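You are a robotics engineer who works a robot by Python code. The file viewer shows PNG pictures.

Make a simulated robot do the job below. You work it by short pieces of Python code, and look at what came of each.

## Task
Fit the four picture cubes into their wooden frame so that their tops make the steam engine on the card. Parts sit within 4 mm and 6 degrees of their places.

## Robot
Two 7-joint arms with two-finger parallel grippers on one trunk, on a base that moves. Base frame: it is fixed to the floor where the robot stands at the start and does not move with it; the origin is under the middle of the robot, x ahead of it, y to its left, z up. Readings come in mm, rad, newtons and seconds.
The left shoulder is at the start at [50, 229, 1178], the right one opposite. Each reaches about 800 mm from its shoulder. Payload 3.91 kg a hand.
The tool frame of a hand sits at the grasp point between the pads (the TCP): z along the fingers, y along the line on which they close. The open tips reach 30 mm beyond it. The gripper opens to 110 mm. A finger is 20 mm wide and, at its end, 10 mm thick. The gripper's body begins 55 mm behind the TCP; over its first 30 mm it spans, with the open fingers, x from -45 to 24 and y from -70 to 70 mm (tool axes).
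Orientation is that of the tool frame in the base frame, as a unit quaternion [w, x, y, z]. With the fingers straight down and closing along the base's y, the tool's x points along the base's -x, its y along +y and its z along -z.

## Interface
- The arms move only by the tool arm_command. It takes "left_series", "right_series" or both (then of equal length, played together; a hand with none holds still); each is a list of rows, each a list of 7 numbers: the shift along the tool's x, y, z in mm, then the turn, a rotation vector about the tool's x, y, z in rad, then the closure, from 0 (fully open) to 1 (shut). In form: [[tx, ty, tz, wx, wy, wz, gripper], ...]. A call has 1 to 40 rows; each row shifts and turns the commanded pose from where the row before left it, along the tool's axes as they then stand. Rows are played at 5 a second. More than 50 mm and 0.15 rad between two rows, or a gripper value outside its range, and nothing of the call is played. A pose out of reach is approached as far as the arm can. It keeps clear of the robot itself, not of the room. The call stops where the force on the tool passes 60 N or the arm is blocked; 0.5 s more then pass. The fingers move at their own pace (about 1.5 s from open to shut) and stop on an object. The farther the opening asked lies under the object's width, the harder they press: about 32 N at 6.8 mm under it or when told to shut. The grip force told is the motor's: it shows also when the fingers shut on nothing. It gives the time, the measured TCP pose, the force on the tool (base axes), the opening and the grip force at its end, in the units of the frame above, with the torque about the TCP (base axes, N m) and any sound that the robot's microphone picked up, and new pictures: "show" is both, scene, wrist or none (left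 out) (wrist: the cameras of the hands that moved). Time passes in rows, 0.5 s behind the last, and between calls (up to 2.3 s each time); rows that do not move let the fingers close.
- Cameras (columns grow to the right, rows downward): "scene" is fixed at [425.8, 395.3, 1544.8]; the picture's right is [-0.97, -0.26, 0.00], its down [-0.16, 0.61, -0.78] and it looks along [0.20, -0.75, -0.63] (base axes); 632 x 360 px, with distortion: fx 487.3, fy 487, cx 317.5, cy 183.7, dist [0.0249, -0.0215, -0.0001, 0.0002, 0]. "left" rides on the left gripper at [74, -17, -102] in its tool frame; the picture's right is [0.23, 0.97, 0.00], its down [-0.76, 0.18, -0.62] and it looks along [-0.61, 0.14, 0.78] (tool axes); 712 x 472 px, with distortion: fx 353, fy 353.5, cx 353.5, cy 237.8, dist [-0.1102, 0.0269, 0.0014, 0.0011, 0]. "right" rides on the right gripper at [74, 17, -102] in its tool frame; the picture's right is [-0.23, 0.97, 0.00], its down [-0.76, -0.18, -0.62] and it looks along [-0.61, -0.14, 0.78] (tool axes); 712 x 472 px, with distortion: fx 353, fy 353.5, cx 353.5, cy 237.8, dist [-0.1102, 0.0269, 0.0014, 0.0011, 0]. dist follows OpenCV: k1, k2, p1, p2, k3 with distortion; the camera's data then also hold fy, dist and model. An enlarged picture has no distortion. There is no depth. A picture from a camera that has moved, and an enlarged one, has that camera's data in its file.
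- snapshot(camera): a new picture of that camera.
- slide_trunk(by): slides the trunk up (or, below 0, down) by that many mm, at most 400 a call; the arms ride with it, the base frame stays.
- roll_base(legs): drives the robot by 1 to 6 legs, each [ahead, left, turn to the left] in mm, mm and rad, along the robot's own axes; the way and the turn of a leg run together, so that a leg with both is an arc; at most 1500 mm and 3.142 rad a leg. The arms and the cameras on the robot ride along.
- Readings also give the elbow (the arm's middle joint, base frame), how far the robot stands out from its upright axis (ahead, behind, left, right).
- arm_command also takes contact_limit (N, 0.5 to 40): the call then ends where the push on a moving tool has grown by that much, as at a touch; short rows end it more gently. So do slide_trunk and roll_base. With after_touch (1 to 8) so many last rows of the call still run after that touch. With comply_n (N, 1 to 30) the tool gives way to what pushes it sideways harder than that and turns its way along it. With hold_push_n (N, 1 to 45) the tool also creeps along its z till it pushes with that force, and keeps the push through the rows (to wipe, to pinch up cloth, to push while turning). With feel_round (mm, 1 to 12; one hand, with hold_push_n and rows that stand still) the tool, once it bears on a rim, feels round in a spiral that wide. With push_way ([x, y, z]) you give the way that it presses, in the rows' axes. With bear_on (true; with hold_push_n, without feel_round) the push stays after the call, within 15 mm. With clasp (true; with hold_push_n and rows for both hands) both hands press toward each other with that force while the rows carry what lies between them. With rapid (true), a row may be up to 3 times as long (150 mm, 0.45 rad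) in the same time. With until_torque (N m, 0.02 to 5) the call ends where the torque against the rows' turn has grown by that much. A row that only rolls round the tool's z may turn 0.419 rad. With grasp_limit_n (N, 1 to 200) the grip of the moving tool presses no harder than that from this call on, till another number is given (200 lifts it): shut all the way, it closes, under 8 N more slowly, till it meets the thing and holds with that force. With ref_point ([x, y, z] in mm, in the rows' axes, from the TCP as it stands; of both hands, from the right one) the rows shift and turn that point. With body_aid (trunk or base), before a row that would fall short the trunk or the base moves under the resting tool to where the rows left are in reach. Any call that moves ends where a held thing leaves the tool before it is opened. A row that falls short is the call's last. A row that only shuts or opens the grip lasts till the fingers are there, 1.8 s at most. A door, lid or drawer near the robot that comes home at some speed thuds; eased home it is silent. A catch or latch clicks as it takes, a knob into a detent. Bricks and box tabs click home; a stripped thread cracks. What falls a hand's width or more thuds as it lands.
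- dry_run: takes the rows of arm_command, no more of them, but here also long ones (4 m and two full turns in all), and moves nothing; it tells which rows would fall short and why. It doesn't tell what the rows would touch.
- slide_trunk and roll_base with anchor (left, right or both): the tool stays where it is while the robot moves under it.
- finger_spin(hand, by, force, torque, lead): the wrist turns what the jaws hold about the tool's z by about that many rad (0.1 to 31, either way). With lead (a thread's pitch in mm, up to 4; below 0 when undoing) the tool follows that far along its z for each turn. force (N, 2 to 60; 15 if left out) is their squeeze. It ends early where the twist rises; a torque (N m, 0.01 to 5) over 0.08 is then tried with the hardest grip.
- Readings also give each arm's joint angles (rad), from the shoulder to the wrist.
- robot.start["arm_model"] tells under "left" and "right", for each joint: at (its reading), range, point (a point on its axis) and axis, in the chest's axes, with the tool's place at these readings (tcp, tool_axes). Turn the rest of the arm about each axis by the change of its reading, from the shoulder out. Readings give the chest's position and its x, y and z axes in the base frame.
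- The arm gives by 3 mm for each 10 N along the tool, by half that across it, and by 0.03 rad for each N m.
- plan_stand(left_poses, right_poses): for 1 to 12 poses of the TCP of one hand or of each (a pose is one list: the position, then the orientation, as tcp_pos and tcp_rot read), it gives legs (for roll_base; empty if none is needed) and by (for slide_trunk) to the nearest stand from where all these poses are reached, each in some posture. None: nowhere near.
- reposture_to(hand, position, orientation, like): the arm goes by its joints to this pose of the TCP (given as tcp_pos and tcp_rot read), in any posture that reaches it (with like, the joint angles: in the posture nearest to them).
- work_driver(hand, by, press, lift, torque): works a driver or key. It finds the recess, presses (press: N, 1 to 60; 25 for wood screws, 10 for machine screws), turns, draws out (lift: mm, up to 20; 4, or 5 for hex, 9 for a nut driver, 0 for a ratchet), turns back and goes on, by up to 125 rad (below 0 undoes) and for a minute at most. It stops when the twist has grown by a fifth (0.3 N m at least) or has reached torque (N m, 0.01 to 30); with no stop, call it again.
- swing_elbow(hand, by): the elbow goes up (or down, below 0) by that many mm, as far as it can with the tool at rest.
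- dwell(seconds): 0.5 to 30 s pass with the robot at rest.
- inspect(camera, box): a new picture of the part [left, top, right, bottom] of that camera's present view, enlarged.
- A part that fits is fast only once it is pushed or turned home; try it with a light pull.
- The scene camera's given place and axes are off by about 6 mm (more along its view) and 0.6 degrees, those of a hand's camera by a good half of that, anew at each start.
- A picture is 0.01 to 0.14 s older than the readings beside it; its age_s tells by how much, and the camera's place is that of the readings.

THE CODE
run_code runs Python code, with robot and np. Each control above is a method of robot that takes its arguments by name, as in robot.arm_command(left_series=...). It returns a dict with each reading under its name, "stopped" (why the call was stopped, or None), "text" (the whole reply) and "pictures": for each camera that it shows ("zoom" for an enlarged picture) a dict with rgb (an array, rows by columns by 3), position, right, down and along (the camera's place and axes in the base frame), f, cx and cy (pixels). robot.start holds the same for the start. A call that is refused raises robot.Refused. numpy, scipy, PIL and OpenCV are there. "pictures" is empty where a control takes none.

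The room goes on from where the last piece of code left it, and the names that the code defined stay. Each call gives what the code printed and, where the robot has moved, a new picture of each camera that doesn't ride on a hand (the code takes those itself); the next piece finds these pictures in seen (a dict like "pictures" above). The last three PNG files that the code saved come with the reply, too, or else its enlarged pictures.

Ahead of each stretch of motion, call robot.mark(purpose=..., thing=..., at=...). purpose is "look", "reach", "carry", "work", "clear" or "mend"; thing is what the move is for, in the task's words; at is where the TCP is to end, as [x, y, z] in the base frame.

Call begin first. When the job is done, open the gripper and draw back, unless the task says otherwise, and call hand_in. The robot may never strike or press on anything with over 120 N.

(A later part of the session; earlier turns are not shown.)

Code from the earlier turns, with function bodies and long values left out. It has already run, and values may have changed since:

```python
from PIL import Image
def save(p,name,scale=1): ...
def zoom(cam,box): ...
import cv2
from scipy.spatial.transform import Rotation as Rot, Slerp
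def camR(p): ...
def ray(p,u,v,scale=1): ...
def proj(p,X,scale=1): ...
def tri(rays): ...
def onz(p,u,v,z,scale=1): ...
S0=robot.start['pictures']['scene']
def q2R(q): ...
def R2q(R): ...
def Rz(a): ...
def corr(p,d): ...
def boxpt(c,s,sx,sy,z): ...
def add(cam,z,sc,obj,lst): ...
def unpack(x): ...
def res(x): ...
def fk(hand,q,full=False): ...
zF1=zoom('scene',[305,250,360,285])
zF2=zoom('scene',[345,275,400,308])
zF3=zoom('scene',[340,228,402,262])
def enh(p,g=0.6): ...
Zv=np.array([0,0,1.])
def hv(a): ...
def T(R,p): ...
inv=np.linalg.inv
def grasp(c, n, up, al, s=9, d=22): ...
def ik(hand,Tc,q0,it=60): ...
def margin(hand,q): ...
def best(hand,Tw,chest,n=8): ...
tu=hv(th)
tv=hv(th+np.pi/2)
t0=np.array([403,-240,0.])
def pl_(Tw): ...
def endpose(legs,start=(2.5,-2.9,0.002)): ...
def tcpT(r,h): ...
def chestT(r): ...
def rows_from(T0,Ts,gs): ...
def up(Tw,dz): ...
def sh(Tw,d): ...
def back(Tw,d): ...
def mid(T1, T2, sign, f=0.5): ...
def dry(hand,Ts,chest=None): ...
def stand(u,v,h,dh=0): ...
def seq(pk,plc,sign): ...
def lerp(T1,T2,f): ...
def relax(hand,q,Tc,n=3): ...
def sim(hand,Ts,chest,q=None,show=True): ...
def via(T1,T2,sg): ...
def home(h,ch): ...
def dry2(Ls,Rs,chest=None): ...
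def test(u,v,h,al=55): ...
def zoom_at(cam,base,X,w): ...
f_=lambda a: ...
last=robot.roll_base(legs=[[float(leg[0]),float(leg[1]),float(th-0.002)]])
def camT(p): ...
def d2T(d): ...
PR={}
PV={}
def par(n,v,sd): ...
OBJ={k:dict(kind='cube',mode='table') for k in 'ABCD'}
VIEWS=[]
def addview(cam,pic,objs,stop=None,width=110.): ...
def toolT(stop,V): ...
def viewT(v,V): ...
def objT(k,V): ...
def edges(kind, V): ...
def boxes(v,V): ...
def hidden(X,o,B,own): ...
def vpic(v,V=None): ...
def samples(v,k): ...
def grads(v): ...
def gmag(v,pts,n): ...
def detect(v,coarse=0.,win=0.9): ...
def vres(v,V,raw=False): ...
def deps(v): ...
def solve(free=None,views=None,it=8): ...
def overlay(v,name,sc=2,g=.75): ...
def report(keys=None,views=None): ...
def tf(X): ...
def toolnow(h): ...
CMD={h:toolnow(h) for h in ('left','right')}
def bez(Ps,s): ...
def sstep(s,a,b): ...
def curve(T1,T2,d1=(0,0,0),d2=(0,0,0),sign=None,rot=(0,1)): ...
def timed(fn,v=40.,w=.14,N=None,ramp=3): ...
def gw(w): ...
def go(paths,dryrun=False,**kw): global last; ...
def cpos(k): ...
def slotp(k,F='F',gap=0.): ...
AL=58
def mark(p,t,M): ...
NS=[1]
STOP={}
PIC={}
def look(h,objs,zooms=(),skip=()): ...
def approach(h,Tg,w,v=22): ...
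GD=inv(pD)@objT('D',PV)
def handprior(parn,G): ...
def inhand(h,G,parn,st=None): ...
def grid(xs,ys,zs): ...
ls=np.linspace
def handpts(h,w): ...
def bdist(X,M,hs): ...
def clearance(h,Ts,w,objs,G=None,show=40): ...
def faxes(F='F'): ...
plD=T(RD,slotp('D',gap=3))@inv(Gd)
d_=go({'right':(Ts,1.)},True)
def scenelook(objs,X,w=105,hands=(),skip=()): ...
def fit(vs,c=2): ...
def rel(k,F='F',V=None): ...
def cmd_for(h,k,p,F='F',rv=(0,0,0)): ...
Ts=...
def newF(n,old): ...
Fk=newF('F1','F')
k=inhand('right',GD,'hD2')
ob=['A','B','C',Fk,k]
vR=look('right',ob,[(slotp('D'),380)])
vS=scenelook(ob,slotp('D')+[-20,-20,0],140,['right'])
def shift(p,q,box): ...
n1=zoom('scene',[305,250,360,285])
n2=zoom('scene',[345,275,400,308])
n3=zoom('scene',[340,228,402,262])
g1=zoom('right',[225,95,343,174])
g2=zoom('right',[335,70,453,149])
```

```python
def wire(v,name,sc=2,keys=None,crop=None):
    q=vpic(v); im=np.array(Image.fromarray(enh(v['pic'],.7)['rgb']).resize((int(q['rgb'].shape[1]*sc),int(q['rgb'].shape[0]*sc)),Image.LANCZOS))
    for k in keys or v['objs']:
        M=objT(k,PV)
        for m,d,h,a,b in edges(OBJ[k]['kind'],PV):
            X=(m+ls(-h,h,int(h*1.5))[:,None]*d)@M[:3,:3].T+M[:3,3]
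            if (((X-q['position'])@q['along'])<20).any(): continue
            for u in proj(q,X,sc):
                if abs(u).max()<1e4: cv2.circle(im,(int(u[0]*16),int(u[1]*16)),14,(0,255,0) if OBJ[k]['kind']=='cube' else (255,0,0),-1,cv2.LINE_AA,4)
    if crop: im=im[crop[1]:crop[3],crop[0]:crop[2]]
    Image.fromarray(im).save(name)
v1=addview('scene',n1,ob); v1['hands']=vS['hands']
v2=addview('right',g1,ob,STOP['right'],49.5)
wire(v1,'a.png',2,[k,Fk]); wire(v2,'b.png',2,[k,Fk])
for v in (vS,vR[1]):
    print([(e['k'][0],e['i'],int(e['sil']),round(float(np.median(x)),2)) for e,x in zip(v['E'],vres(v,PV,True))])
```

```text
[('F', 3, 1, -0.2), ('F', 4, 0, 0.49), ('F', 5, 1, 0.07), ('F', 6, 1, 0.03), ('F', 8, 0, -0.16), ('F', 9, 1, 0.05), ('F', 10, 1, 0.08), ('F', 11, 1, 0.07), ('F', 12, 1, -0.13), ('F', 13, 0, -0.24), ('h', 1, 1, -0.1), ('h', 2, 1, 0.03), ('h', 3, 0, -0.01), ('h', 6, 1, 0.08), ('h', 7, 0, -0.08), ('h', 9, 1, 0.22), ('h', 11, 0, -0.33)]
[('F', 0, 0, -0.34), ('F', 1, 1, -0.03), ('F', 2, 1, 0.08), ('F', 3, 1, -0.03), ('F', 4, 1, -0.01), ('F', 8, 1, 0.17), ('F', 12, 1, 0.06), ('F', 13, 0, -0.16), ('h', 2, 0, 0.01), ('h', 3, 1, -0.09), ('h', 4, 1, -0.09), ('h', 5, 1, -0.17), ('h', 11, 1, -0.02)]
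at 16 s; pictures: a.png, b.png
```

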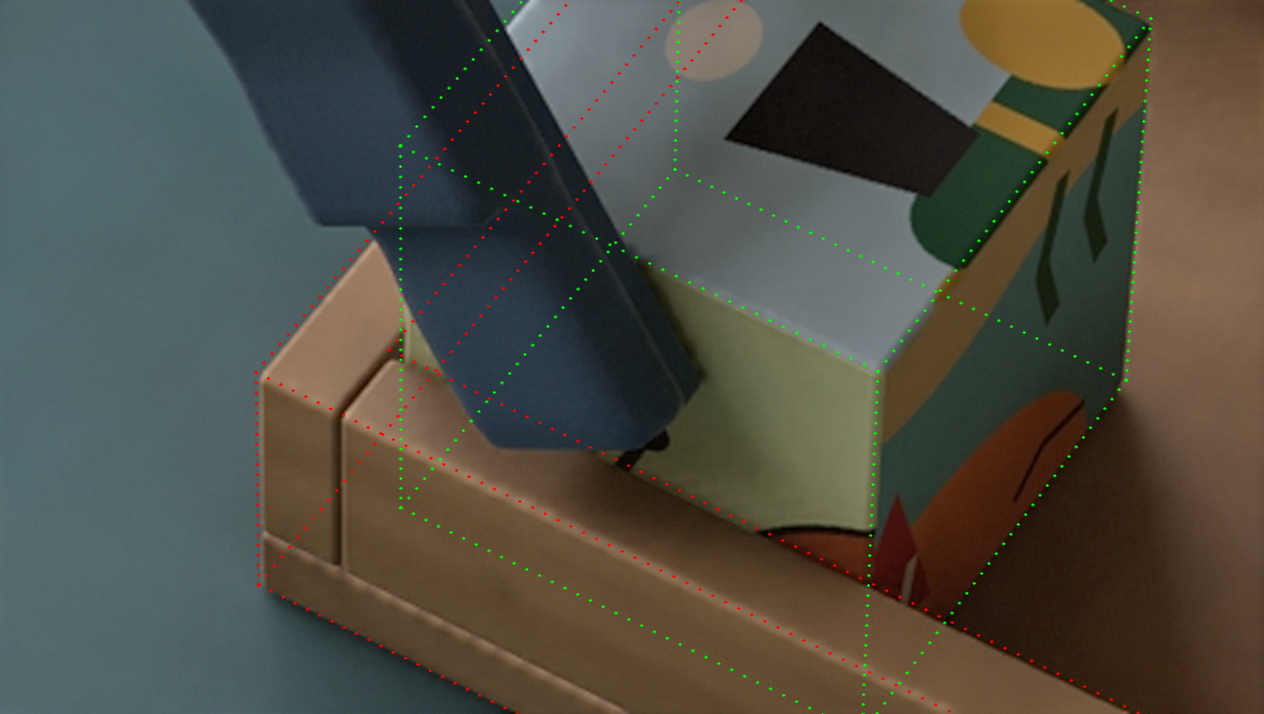

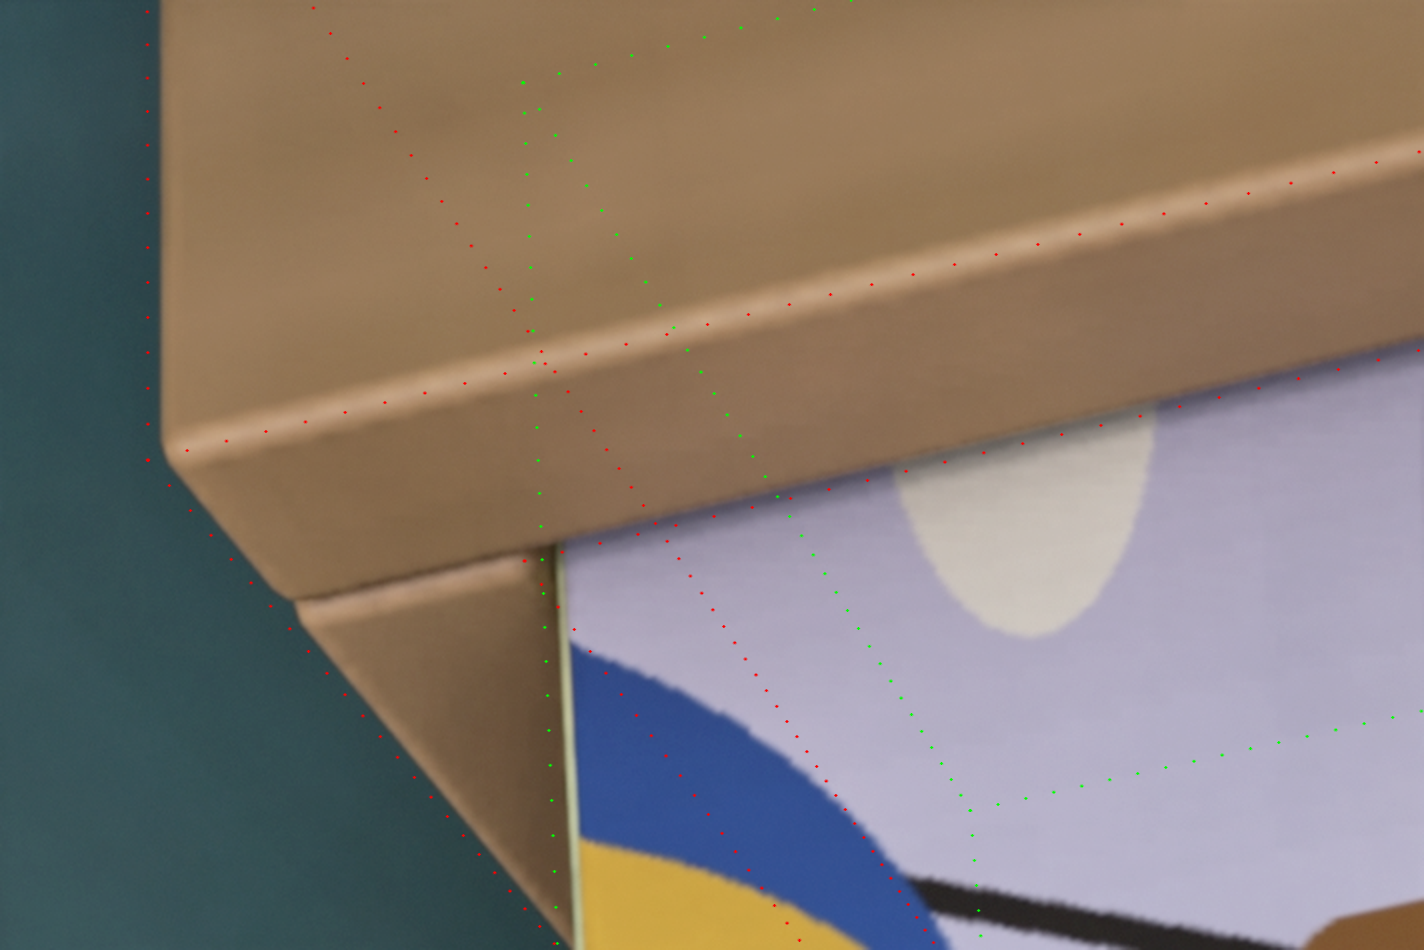

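```python
VIEWS.remove(v2) if False else None
Ts=[cmd_for('right',k,p,Fk) for p in [(25.5,26,.15),(26.05,26.1,0)]]
go({'right':(Ts,1.)},contact_limit=5)
m1=zoom('scene',[305,250,360,285]); m3=zoom('scene',[340,228,402,262])
print('frame',shift(n1,m1,(110,180,175,320)),shift(n3,m3,(500,220,625,350)),'cube',shift(n1,m1,(330,5,540,130)))
for st in [s for s in PV if s[0] in 'lr' and s[1:].isdigit()]: PR[st]=(np.zeros(6),np.array([.5,.5,.5,.0015,.0015,.0015]))
def look(h,objs,zooms=(),skip=()):
    NS[0]+=1; st=h[0]+str(NS[0]); STOP[h]=st; w=last[h+'_gripper_width']
    par(st,np.zeros(6),[.5,.5,.5,.0015,.0015,.0015])
    p=robot.snapshot(camera=h)['pictures'][h]; PIC[st]=p
    vs=[addview(h,p,objs,st,w)]; viewT(vs[0],PV)
    for X,wd in zooms: vs.append(addview(h,zoom_at(h,p,X,wd),objs,st,w))
    for v in vs: v['skip']=list(skip)
    return vs
Fk=newF('F2','F1')
k=inhand('right',GD,'hD2'); ob=['A','B','C',Fk,k]
vR=look('right',ob,[(slotp('D'),380)]); vS=scenelook(ob,slotp('D')+[-20,-20,0],140,['right'])
fit(vR+[vS],1.5); report(['zt','hD2','F','F1',Fk,STOP['right'],'fr','cs','rb'],vR+[vS]); rel(k,Fk)
save(enh(m1),'a.png',2)
```

```text
t 16.5 stopped None []
right at [ 556.002 -216.998  886.558] err [0.317 1.333 0.779] [-0.162  0.075  0.144] read-cam [-0.602 -1.302 -0.258]
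   F [-0.8, 0.2, -0.2] w 49.5 31.5 q [1.232, 0.063, -1.518, 1.265, -1.388, 1.681, 1.255] elbow [460.5, -477.3, 1076.8] chest [189.0, -165.5, 1178.4]
frame (0.9655680262026798, array([-4.371, -0.373], dtype=float32)) (0.998042796971589, array([-4.723, -1.033], dtype=float32)) cube (0.9954787140799034, array([-8.684, -0.343], dtype=float32))
zt [821.31] +- [0.32]
hD2 [ 0.1   0.18 -2.77 -0.81  0.03  0.13] +- [0.16 0.34 0.3  0.08 0.08 0.09]
F [ 506.84 -230.31  -17.92] +- [0.23 0.23 0.05]
F1 [ 507.26 -230.48  -17.84] +- [0.23 0.24 0.09]
F2 [ 508.15 -230.52  -17.73] +- [0.23 0.24 0.09]
r7 [-0.15  1.15  0.23 -0.04  0.02  0.  ] +- [0.28 0.25 0.24 0.07 0.06 0.06]
fr [119.57 101.78  29.86   8.  ] +- [0.13 0.12 0.1  0.5 ]
cs [49.76] +- [0.07]
rb [0.73 0.84] +- [0.1  0.13]
[('r', 14, 0.12), ('r', 13, 0.08), ('s', 17, 0.14)]
hD2@7 in frame: pos [25.63  25.982 -0.041] rot deg [-0.211  0.057  0.068]
at 17 s; pictures: scene, a.png
```

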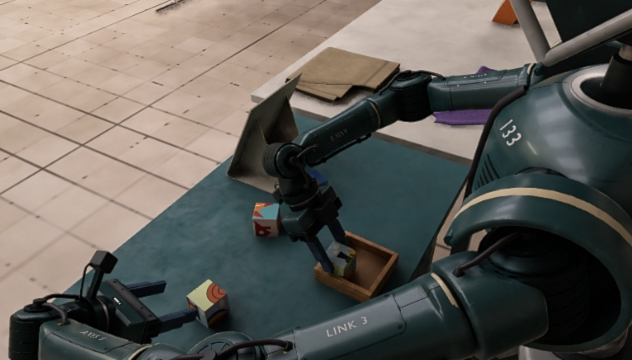

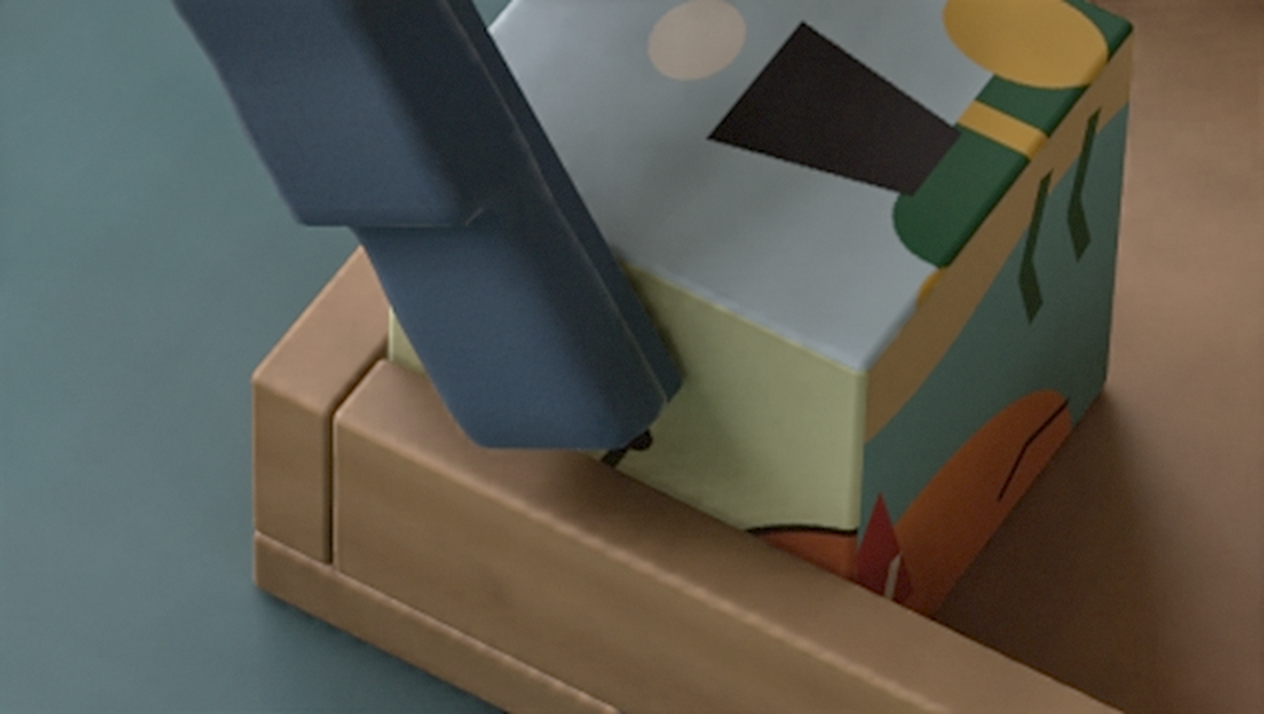

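```python
for st in [s for s in PV if s[0] in 'lr' and s[1:].isdigit()]: PR[st]=(np.zeros(6),np.array([.7,.7,.7,.002,.002,.002]))
solve(); report(['zt','cs','fr','cam_left','cam_right','A','B','C',Fk],vR); rel(k,Fk)
def tw(u,v,z): return t0+u*tu+v*tv+z*Zv
fu,fv=faxes(Fk)
Hc=tw(170,-20,1030)
hoR=grasp(Hc,-tv,Zv,90,s=0,d=12); hoL=grasp(Hc,tv,-tu,62,s=5,d=20)
waitR=back(hoR,200)
nC=hv(PV['C'][2]+np.pi)
pC=grasp(cpos('C'),Zv,nC,62,s=5,d=20)
pA=grasp(cpos('A'),hv(PV['A'][2]+np.pi/2),Zv,AL); qA_=grasp(slotp('A',Fk),Zv,fv,AL)
pB=grasp(cpos('B'),hv(PV['B'][2]+np.pi),Zv,AL); qB_=grasp(slotp('B',Fk),Zv,-fu,AL)
def dry3(Ls,Rs,g=.45):
    n=max(len(Ls),len(Rs)); Ls=Ls+[Ls[-1]]*(n-len(Ls)); Rs=Rs+[Rs[-1]]*(n-len(Rs))
    return robot.dry_run(left_series=rows_from(CMD['left'],Ls,g),right_series=rows_from(CMD['right'],Rs,g))['text']
R0_=[up(CMD['right'],70),waitR]
Ls=[CMD['left']]*2+seq(pA,qA_,-1)[1:]+[up(qA_,70)]+seq(pB,qB_,1)+[up(qB_,70),up(pC,60),pC]
print(len(Ls),dry3(Ls,R0_))
chn=chestT(last)
qL,_=sim('left',Ls[2:]+[up(pC,80),hoL],chn)
print(); qR,_=sim('right',R0_+[hoR],chn)
for a in range(4):
    side=hv(PV[Fk][2]+a*np.pi/2); plC=grasp(slotp('C',Fk),Zv,side,90,s=0,d=12)
    L2=[CMD['left']]*2+[up(qB_,120),up(pC,60),pC,up(pC,80),hoL,hoL,back(hoL,80),sh(hoL,300*tv+80*tu)]
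    m_=mid(hoR,up(plC,60),-1 if a==3 else None)
    R2=R0_+[waitR]*4+[back(hoR,70),hoR,hoR,hoR,m_,up(plC,60),plC]
    print(a,dry3(L2,R2)[:250]); print(sim('right',R2[-3:],chn,qR,False))
```

```text
zt [821.4] +- [0.43]
cs [49.76] +- [0.08]
fr [119.57 101.76  29.84   8.  ] +- [0.16 0.14 0.1  0.5 ]
cam_left [-0.96 -0.11  8.1  -0.22  0.03  0.19] +- [0.56 0.6  0.74 0.08 0.07 0.08]
cam_right [ 3.55  1.25 -2.17 -0.13 -0.08 -0.01] +- [0.23 0.42 0.54 0.06 0.05 0.06]
A [742.17 -70.96 -26.02] +- [0.47 0.45 0.12]
B [ 714.85 -300.12   11.38] +- [0.38 0.36 0.1 ]
C [ 649.56 -428.23  -41.34] +- [0.33 0.36 0.09]
F2 [ 508.15 -230.58  -17.74] +- [0.3  0.31 0.09]
[('r', 14, 0.12), ('r', 13, 0.09)]
hD2@7 in frame: pos [25.629 25.975 -0.054] rot deg [-0.227  0.055  0.086]
19 every row is in reach
True [ 1.12  0.76 -1.48  0.83 -0.65  1.46 -1.96] 0.42 elbow [ 265.  428. 1075.]
True [ 1.28  0.9  -1.46  1.07 -0.65  1.48 -1.74] 0.53 elbow [ 250.  460. 1120.]
True [ 1.46  1.   -1.72  1.61 -0.76  1.06 -0.38] 0.6 elbow [ 232.  480. 1156.]
True [ 1.76  0.87 -2.04  1.95 -0.97  0.72  1.13] 0.53 elbow [ 261.  455. 1209.]
True [ 2.14  0.38 -2.38  2.13 -1.03  0.31  2.7 ] 0.19 elbow [ 305.  332. 1323.]
True [ 2.01  0.21 -2.56  2.04 -1.11  0.06  2.72] 0.01 elbow [ 334.  283. 1292.]
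True [ 2.13  0.36 -2.41  2.12 -1.02  0.27  2.68] 0.02 elbow [ 308.  325. 1322.]
True [ 1.77 -0.39 -2.38  1.55 -2.03  1.49  2.58] 0.01 elbow [ 329.   98. 1220.]
True [ 1.59 -0.26 -2.38  1.39 -2.23  1.45  2.45] 0.03 elbow [ 347.  137. 1171.]
True [ 1.77 -0.13 -2.17  1.58 -2.19  1.58  2.32] 0.17 elbow [ 351.  172. 1228.]
True [ 1.95 -0.12 -2.18  1.89 -2.03  1.45  1.36] 0.27 elbow [ 339.  176. 1280.]
True [ 2.09 -0.12 -2.15  2.15 -1.95  1.29  0.37] 0.28 elbow [ 321.  174. 1321.]
True [ 2.22 -0.15 -2.09  2.36 -1.93  1.13 -0.6 ] 0.15 elbow [ 299.  164. 1353.]
True [ 1.92 -0.24 -2.27  2.27 -2.19  1.23 -0.48] 0.16 elbow [ 333.  139. 1269.]
True [ 2.04 -0.09 -2.06  2.36 -2.    1.29 -0.64] 0.16 elbow [ 328.  183. 1310.]
True [ 1.81 -0.13 -2.1   1.38 -1.72  0.84 -1.94] 0.25 elbow [ 349.  172. 1240.]
True [ 1.65 -0.15 -2.12  1.31 -1.86  0.82 -1.89] 0.25 elbow [ 354.  167. 1192.]
True [ 1.77 -0.08 -1.98  1.4  -1.76  0.95 -1.98] 0.26 elbow [ 353.  186. 1232.]
True [ 0.53  0.8  -1.02  2.27 -2.84  0.22 -1.  ] 0.02 elbow [175. 439. 986.]

True [ 1.37  0.09 -1.49  1.35 -1.26  1.73  1.35] 0.28 elbow [ 354. -236. 1117.]
True [ 0.59  1.31 -0.87  1.63 -0.17  1.31 -1.83] 0.35 elbow [ 113. -525. 1108.]
True [ 0.73  0.98 -1.03  1.93 -0.44  0.74 -1.61] 0.58 elbow [ 182. -477. 1046.]
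0 every row is in reach
(array([ 1.908, -0.087, -2.147,  1.91 , -1.402,  0.906,  1.877]), np.float64(0.28165506973545096))
1 every row is in reach
(array([ 1.665,  0.04 , -1.948,  1.91 , -1.606,  1.188,  0.328]), np.float64(0.31406955695986927))
2 every row is in reach
(array([ 1.54 ,  0.082, -1.843,  1.91 , -1.694,  1.323, -1.254]), np.float64(0.31683710070540805))
3 every row is in reach
(array([ 1.462,  0.1  , -1.777,  1.91 , -1.747,  1.404, -2.838]), np.float64(0.1641263469192733))
at 17 s; pictures: scene
```

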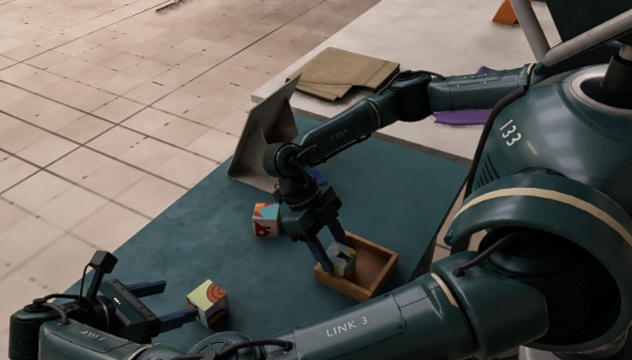

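```python
kD=k
Ts=timed(curve(CMD['right'],waitR,d1=np.array([0,0,130])+20*fu,d2=60*tv,rot=(.12,1)),v=40,w=.145)
gs=[gw(64)]+list(np.linspace(gw(64),gw(74),len(Ts)))
paths={'right':([CMD['right']]+Ts,gs)}
d_=go(paths,True); print(len(Ts),d_,clearance('right',Ts,64,['A','B','C',Fk,kD])); assert 'every row' in d_
mark('clear','picture cube with the chimney',waitR)
go(paths)
def placed(n,M,F):
    par(n,[M[0,3],M[1,3],PV[F][2]],[5,5,.1]); OBJ[n]=dict(kind='cube',mode='in'); return n
Fk=newF('F3','F2'); placed('D3',objT(kD,PV),Fk)
ob=['A','B','C',Fk,'D3']
fcen=lambda: np.r_[PV[Fk][:2],PV['zt'][0]+30]
vR=look('right',ob,[(fcen(),150)]); vS=scenelook(ob,fcen(),150)
for v in vR: detect(v,3)
fit(vR+[vS],3); report(['zt','F2',Fk,'D3',STOP['right'],'fr','cs','rb'],vR+[vS]); rel('D3',Fk)
overlay(vR[0],'a.png',1.5); overlay(vS,'b.png')
```

```text
22 every row is in reach {'finger-F2': 10.0, 'finger-hD2@7': 3.7, 'finger-table': 39.8}
t 21.8 stopped None []
right at [ 497.188 -538.887 1031.67 ] err [-0.388 -0.35   1.67 ] [-0.029 -0.122 -0.002] read-cam [-0.088  0.287  0.03 ]
   F [0.3, -0.3, -0.4] w 73.1 0.2 q [0.398, 1.244, -0.6, 1.625, -0.276, 1.34, -1.735] elbow [152.5, -695.3, 1084.5] chest [189.0, -165.4, 1178.4]
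zt [821.05] +- [0.34]
F2 [ 507.95 -230.58  -17.71] +- [0.27 0.31 0.09]
F3 [ 508.28 -230.56  -17.82] +- [0.27 0.31 0.07]
D3 [ 540.73 -213.83  -18.14] +- [0.28 0.33 0.12]
r8 [ 0.05  0.29  0.49 -0.07 -0.05 -0.02] +- [0.4  0.35 0.36 0.06 0.05 0.05]
fr [119.55 101.73  29.77   7.85] +- [0.15 0.13 0.1  0.1 ]
cs [49.78] +- [0.07]
rb [0.75 0.82] +- [0.1  0.13]
[('r', 26, 0.56), ('r', 19, 0.11), ('s', 20, 0.12)]
D3 in frame: pos [25.775 25.848 -0.262] rot deg [ 0.     0.    -0.327]
at 22 s; pictures: scene, a.png, b.png
```

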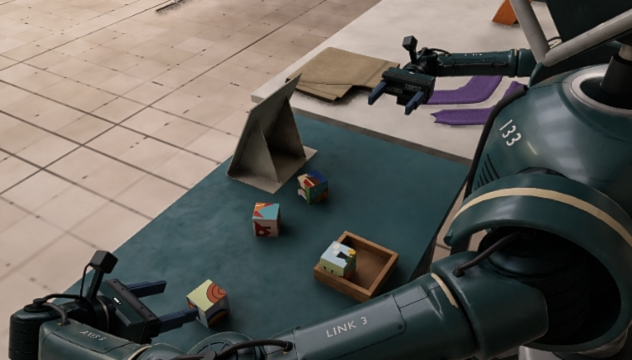

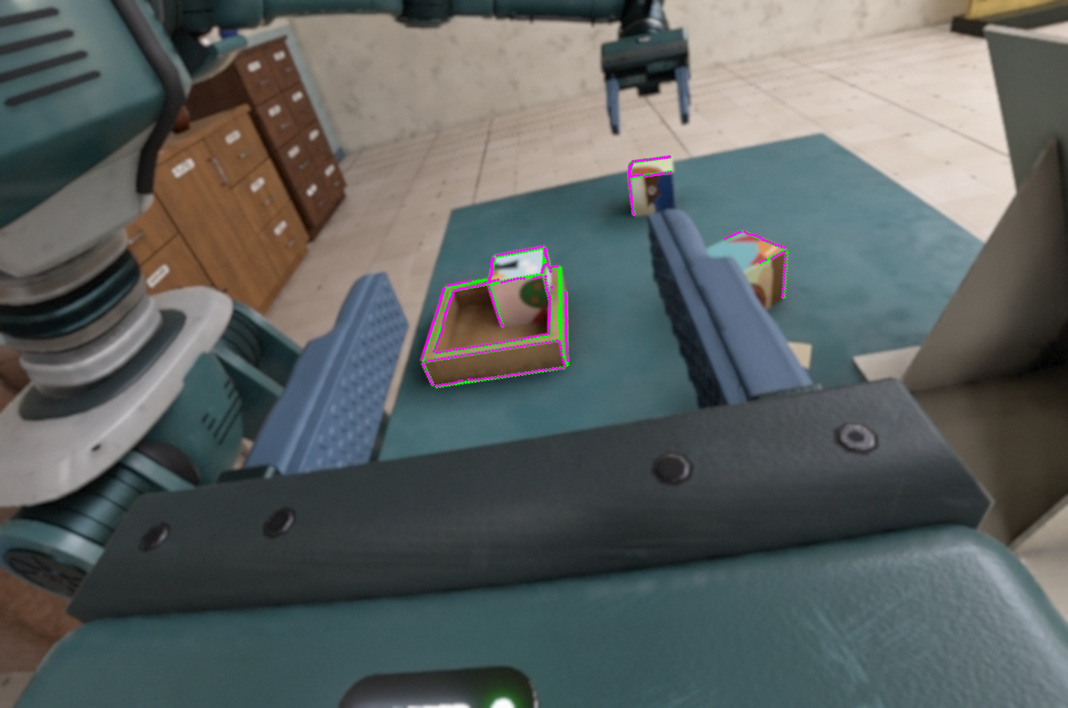

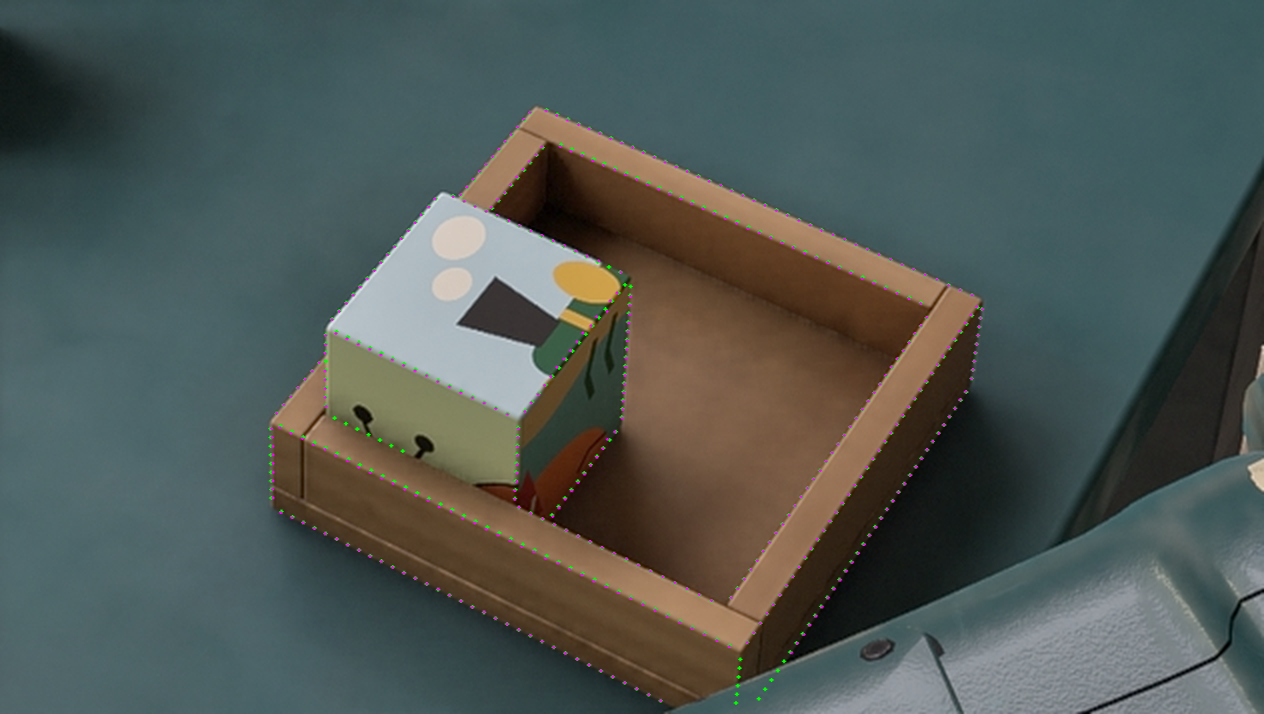

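```python
vR[0]['E']=[]
pA=grasp(cpos('A'),hv(PV['A'][2]+np.pi/2),Zv,AL,s=8.5,d=21.5)
paths=approach('left',pA,74)
d_=go(paths,True); print(d_,clearance('left',paths['left'][0],74,ob)); assert 'every row' in d_
mark('reach','picture cube with the cab',pA)
go(paths)
GA=inv(pA)@objT('A',PV)
k=inhand('left',GA,'hA')
vL=look('left',['B','C',Fk,'D3',k],[(cpos('A'),330)])
vS=scenelook([k],cpos('A'),105,['left'])
def rlook(objs,X,w,hands=('left',),h='right'):
    v=addview(h,zoom_at(h,PIC[STOP[h]],X,w),objs,STOP[h],last[h+'_gripper_width']); v['hands']=[(STOP[a],last[a+'_gripper_width']) for a in hands]; return v
vr=rlook([k],cpos('A'),118)
fit(vL+[vS,vr],3); report(['cam_left','zt','hA',STOP['left']],vL+[vS,vr]); print(objT(k,PV),objT('A',PV))
overlay(vL[0],'a.png',1.5); overlay(vS,'b.png',1.5)
```

```text
every row is in reach {'finger-A': 11.9, 'finger-table': 13.5, 'body-table': 28.9}
t 24.5 stopped None []
left at [756.415 -41.457 859.296] err [0.442 0.475 0.348] [ 0.007 -0.075  0.051] read-cam [-0.815  0.957 -0.196]
   F [0.0, -0.7, 0.1] w 49.4 31.4 q [1.127, 0.757, -1.51, 0.817, -0.628, 1.457, -1.972] elbow [560.5, 173.4, 1078.7] chest [189.1, -165.5, 1177.9]
cam_left [-0.94 -0.79  8.66 -0.29  0.02  0.21] +- [0.31 0.48 0.57 0.07 0.07 0.07]
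zt [821.01] +- [0.32]
hA [-0.1  -0.15  0.18 -0.13  0.25  0.  ] +- [0.25 0.47 0.45 0.11 0.11 0.11]
l9 [-0.06  0.37  0.5  -0.04 -0.06  0.01] +- [0.38 0.33 0.36 0.06 0.07 0.07]
[('l', 8, 0.11), ('l', 6, 0.1), ('s', 7, 0.1), ('r', 4, 0.08)]
[[  0.899   0.439   0.003 741.647]
 [ -0.439   0.899  -0.001 -70.669]
 [ -0.003  -0.      1.    846.104]
 [  0.      0.      0.      1.   ]] [[  0.899   0.439   0.    742.147]
 [ -0.439   0.899  -0.    -71.104]
 [ -0.      0.      1.    845.89 ]
 [  0.      0.      0.      1.   ]]
at 25 s; pictures: scene, a.png, b.png
```

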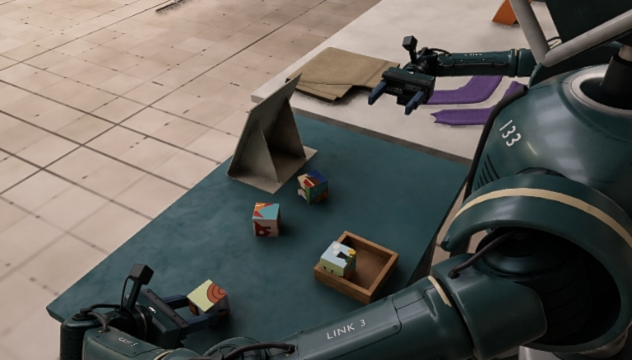

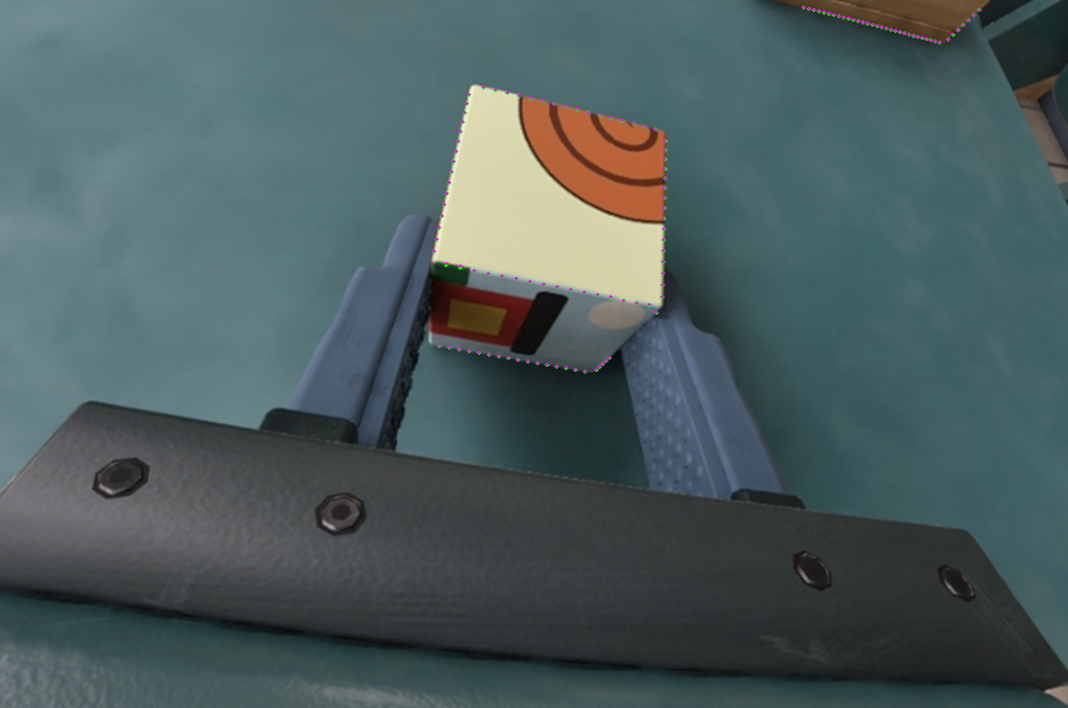

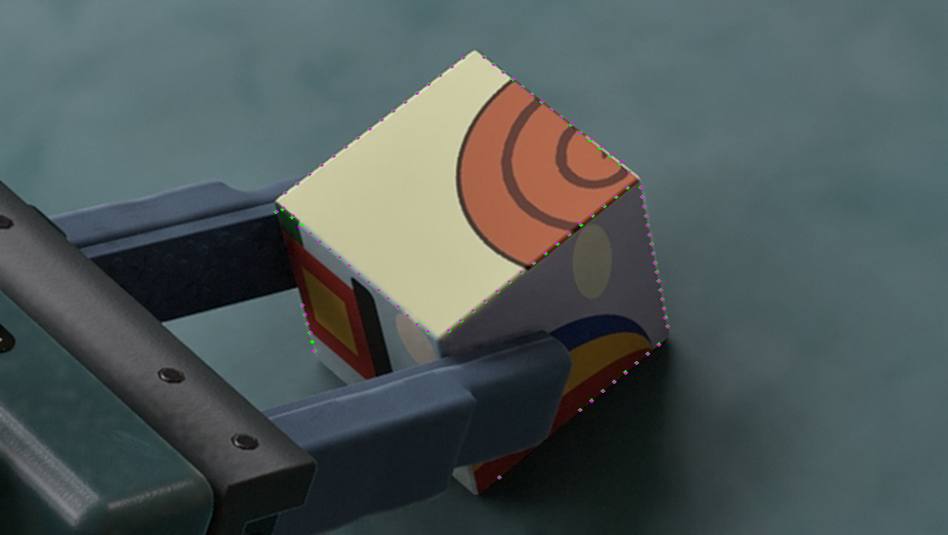

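```python
fu,fv=faxes(Fk)
def fpt(p): return (objT(Fk,PV)@np.r_[np.array(p,float)+[0,0,33],1])[:3]
RA=np.array([-fu,Zv,fv]).T; Ga=GA@d2T(PV['hA'])
plA=T(RA,fpt((26,-26,0)))@inv(Ga); preplA=T(RA,fpt((21.5,-31,31)))@inv(Ga)
fn=curve(CMD['left'],preplA,d1=(0,0,130),d2=np.array([0,0,135])-18*fv+25*fu,sign=-1,rot=(.05,.9))
Ts=timed(fn,v=30,w=.147)
d_=go({'left':(Ts,1.)},True); cl=clearance('left',[fn(s) for s in ls(.06,1,80)],50,['B','C',Fk,'D3'],Ga); print(len(Ts),d_,cl)
print(clearance('left',[plA],58,['B','C',Fk,'D3']))
for M in Ts[-7:]: print((inv(objT(Fk,PV))@M@Ga)[:3,3]-[0,0,33])
assert 'every row' in d_ and min(cl.values())>5
mark('carry','picture cube with the cab',plA)
go({'left':(Ts,1.)})
k=inhand('left',GA,'hA2'); ob=['B','C',Fk,'D3',k]
vL=look('left',ob,[(fpt((20,-10,30)),400)]); vr=rlook(ob,fpt((5,-10,15)),150)
fit(vL+[vr],2.5); report(['cam_left','zt','hA','hA2',Fk,STOP['left']],vL+[vr]); rel(k,Fk); rel('D3',Fk)
overlay(vL[0],'a.png'); overlay(vr,'b.png')
```

```text
28 every row is in reach {'finger-F3': 35.8, 'finger-D3': 26.8, 'finger-table': 36.2, 'held-F3': 9.2, 'held-D3': 6.8, 'held-table': 22.6}
{'finger-F3': 4.8, 'finger-D3': 7.1, 'finger-table': 34.6}
[ 66.899  15.202 102.959]
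[58.53   3.632 98.192]
[48.707 -9.231 90.185]
[ 35.35  -24.569  72.405]
[ 26.2   -31.395  50.363]
[ 22.467 -31.524  35.874]
[ 21.5 -31.   31. ]
t 30.4 stopped None []
left at [ 523.491 -255.33   916.996] err [ 0.252 -0.983 -0.349] [-0.186  0.019 -0.03 ] read-cam [-0.291  1.13  -1.496]
   F [-0.1, -0.4, -0.2] w 49.4 32.2 q [2.094, 0.215, -2.532, 2.087, -0.766, 0.089, 2.433] elbow [575.2, 23.1, 1317.9] chest [188.6, -163.9, 1178.1]
cam_left [-0.96 -0.64  8.76 -0.22 -0.    0.19] +- [0.22 0.38 0.46 0.06 0.05 0.05]
zt [820.97] +- [0.27]
hA [-0.04 -0.2   0.07 -0.16  0.24  0.03] +- [0.18 0.39 0.35 0.11 0.11 0.1 ]
hA2 [-0.19 -0.26  0.19  0.23  0.18  0.12] +- [0.18 0.38 0.35 0.13 0.11 0.11]
F3 [ 508.35 -230.58  -17.73] +- [0.2  0.24 0.06]
l10 [-0.04  0.1   0.05  0.05  0.09 -0.05] +- [0.38 0.28 0.32 0.06 0.06 0.05]
[('l', 24, 0.1), ('l', 18, 0.12), ('r', 21, 0.1)]
hA2@10 in frame: pos [ 22.159 -31.972  30.583] rot deg [-0.454  0.145 -0.121]
D3 in frame: pos [25.781 25.7   -0.242] rot deg [ 0.     0.    -0.286]
at 30 s; pictures: scene, a.png, b.png
```

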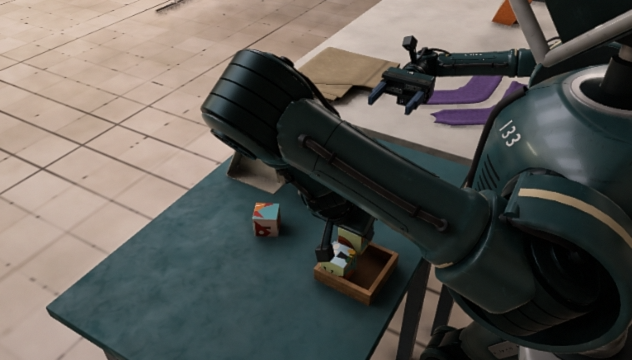

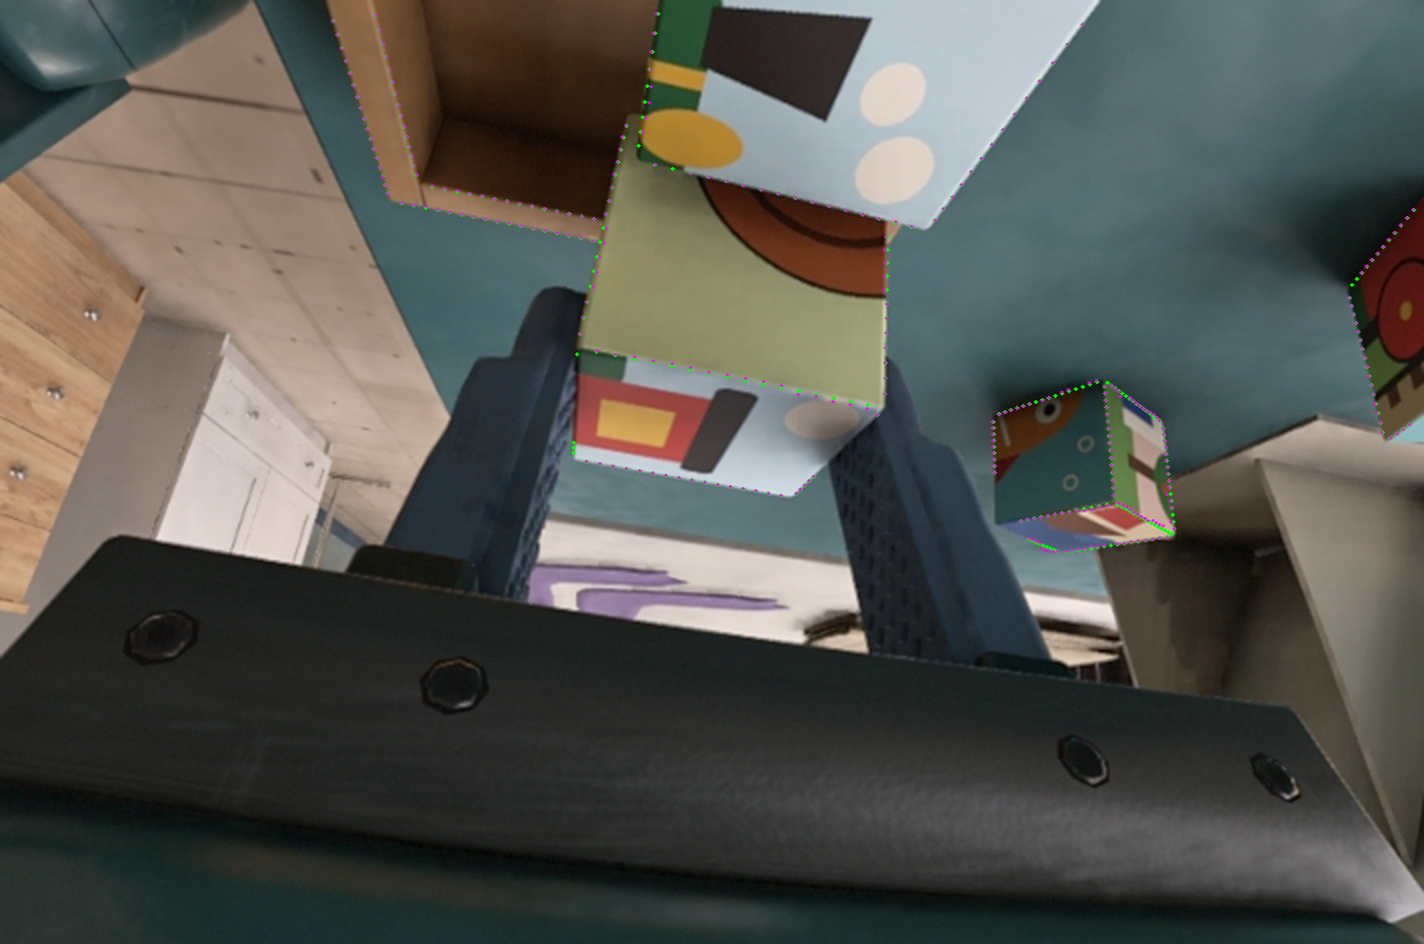

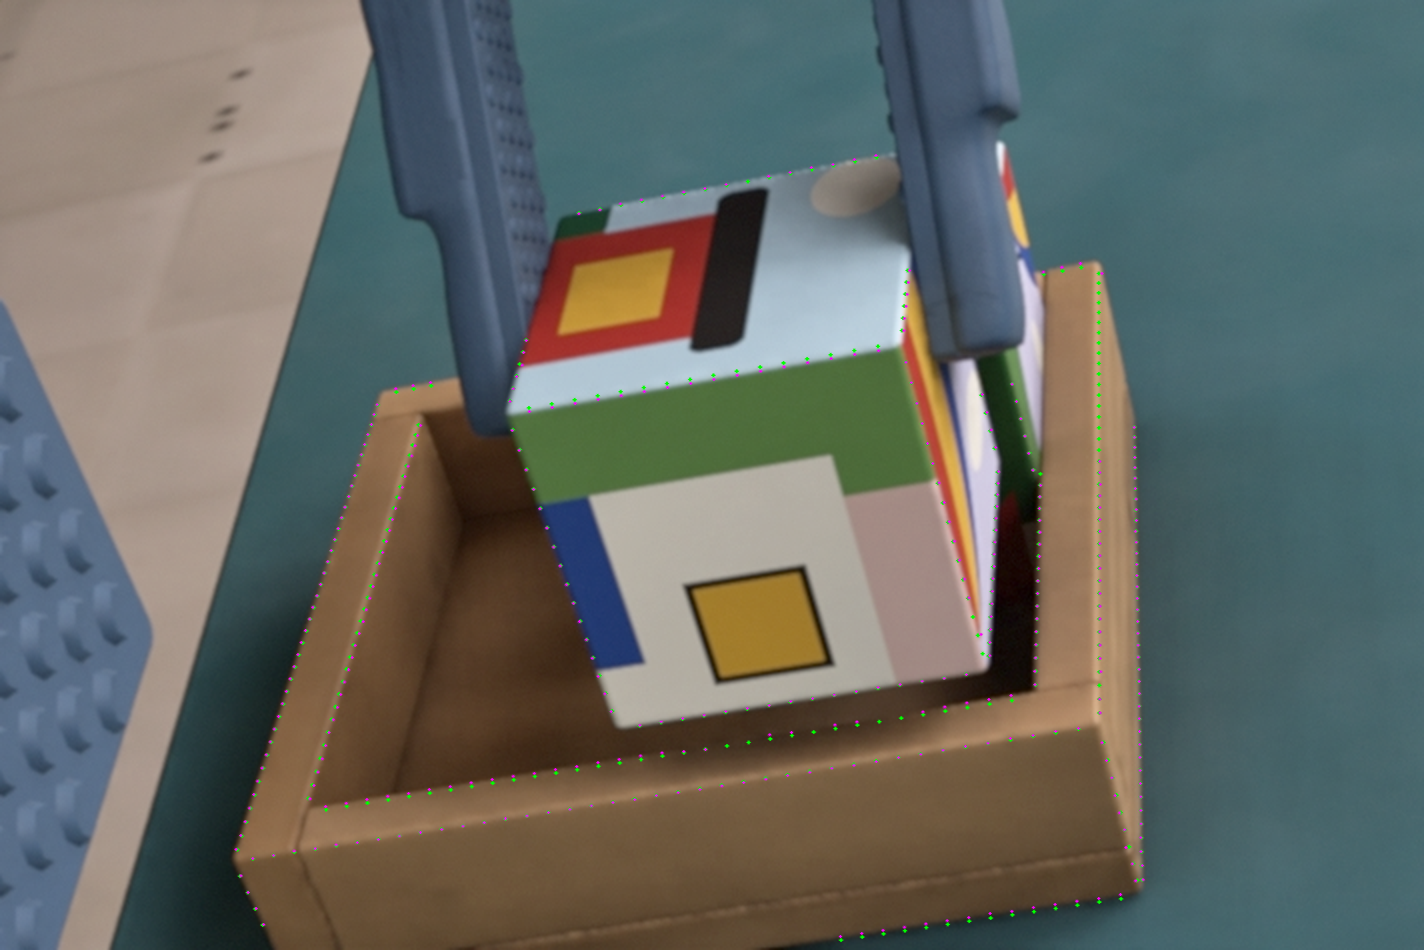

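```python
Ts=[cmd_for('left',k,p,Fk) for p in [(22.5,-30,29.3),(23,-27,27.3),(23.4,-25.3,25.8),(23.5,-24.9,25)]]
go({'left':(Ts,1.)},contact_limit=4)
Fk=newF('F4','F3'); par('D4',PV['D3'],[5,5,.1]); OBJ['D4']=OBJ['D3']
k=inhand('left',GA,'hA2'); ob=['B','C',Fk,'D4',k]
vL=look('left',ob,[(fpt((20,-10,30)),400)]); vr=rlook(ob,fpt((5,-10,5)),160); vS=scenelook(ob,fcen(),150,['left'])
fit(vL+[vr,vS],2.5); report(['hA2','F3',Fk,STOP['left']],vL+[vr,vS]); rel(k,Fk); rel('D4',Fk)
overlay(vS,'a.png'); overlay(vr,'b.png',1.5)
```

```text
t 31.4 stopped None []
left at [ 527.102 -248.027  911.797] err [ 0.618  0.208 -0.072] [ 0.163 -0.007 -0.122] read-cam [-0.502  0.627  0.603]
   F [-0.9, -0.4, -0.8] w 49.4 32.3 q [2.094, 0.218, -2.553, 2.091, -0.77, 0.084, 2.423] elbow [575.5, 23.4, 1316.1] chest [188.6, -163.9, 1178.1]
hA2 [-0.08 -0.28 -0.09  0.21  0.18  0.11] +- [0.16 0.35 0.31 0.1  0.08 0.08]
F3 [ 508.48 -230.66  -17.76] +- [0.19 0.23 0.06]
F4 [ 508.5  -230.43  -17.71] +- [0.19 0.23 0.07]
l11 [-0.45 -0.7   0.06 -0.03 -0.01  0.04] +- [0.31 0.25 0.27 0.05 0.05 0.05]
[('l', 23, 0.11), ('l', 18, 0.1), ('r', 21, 0.18), ('s', 21, 0.13)]
hA2@11 in frame: pos [ 22.453 -24.339  25.527] rot deg [ 0.267 -0.037 -0.147]
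D4 in frame: pos [25.751 25.626 -0.293] rot deg [ 0.     0.    -0.186]
at 31 s; pictures: scene, a.png, b.png
```

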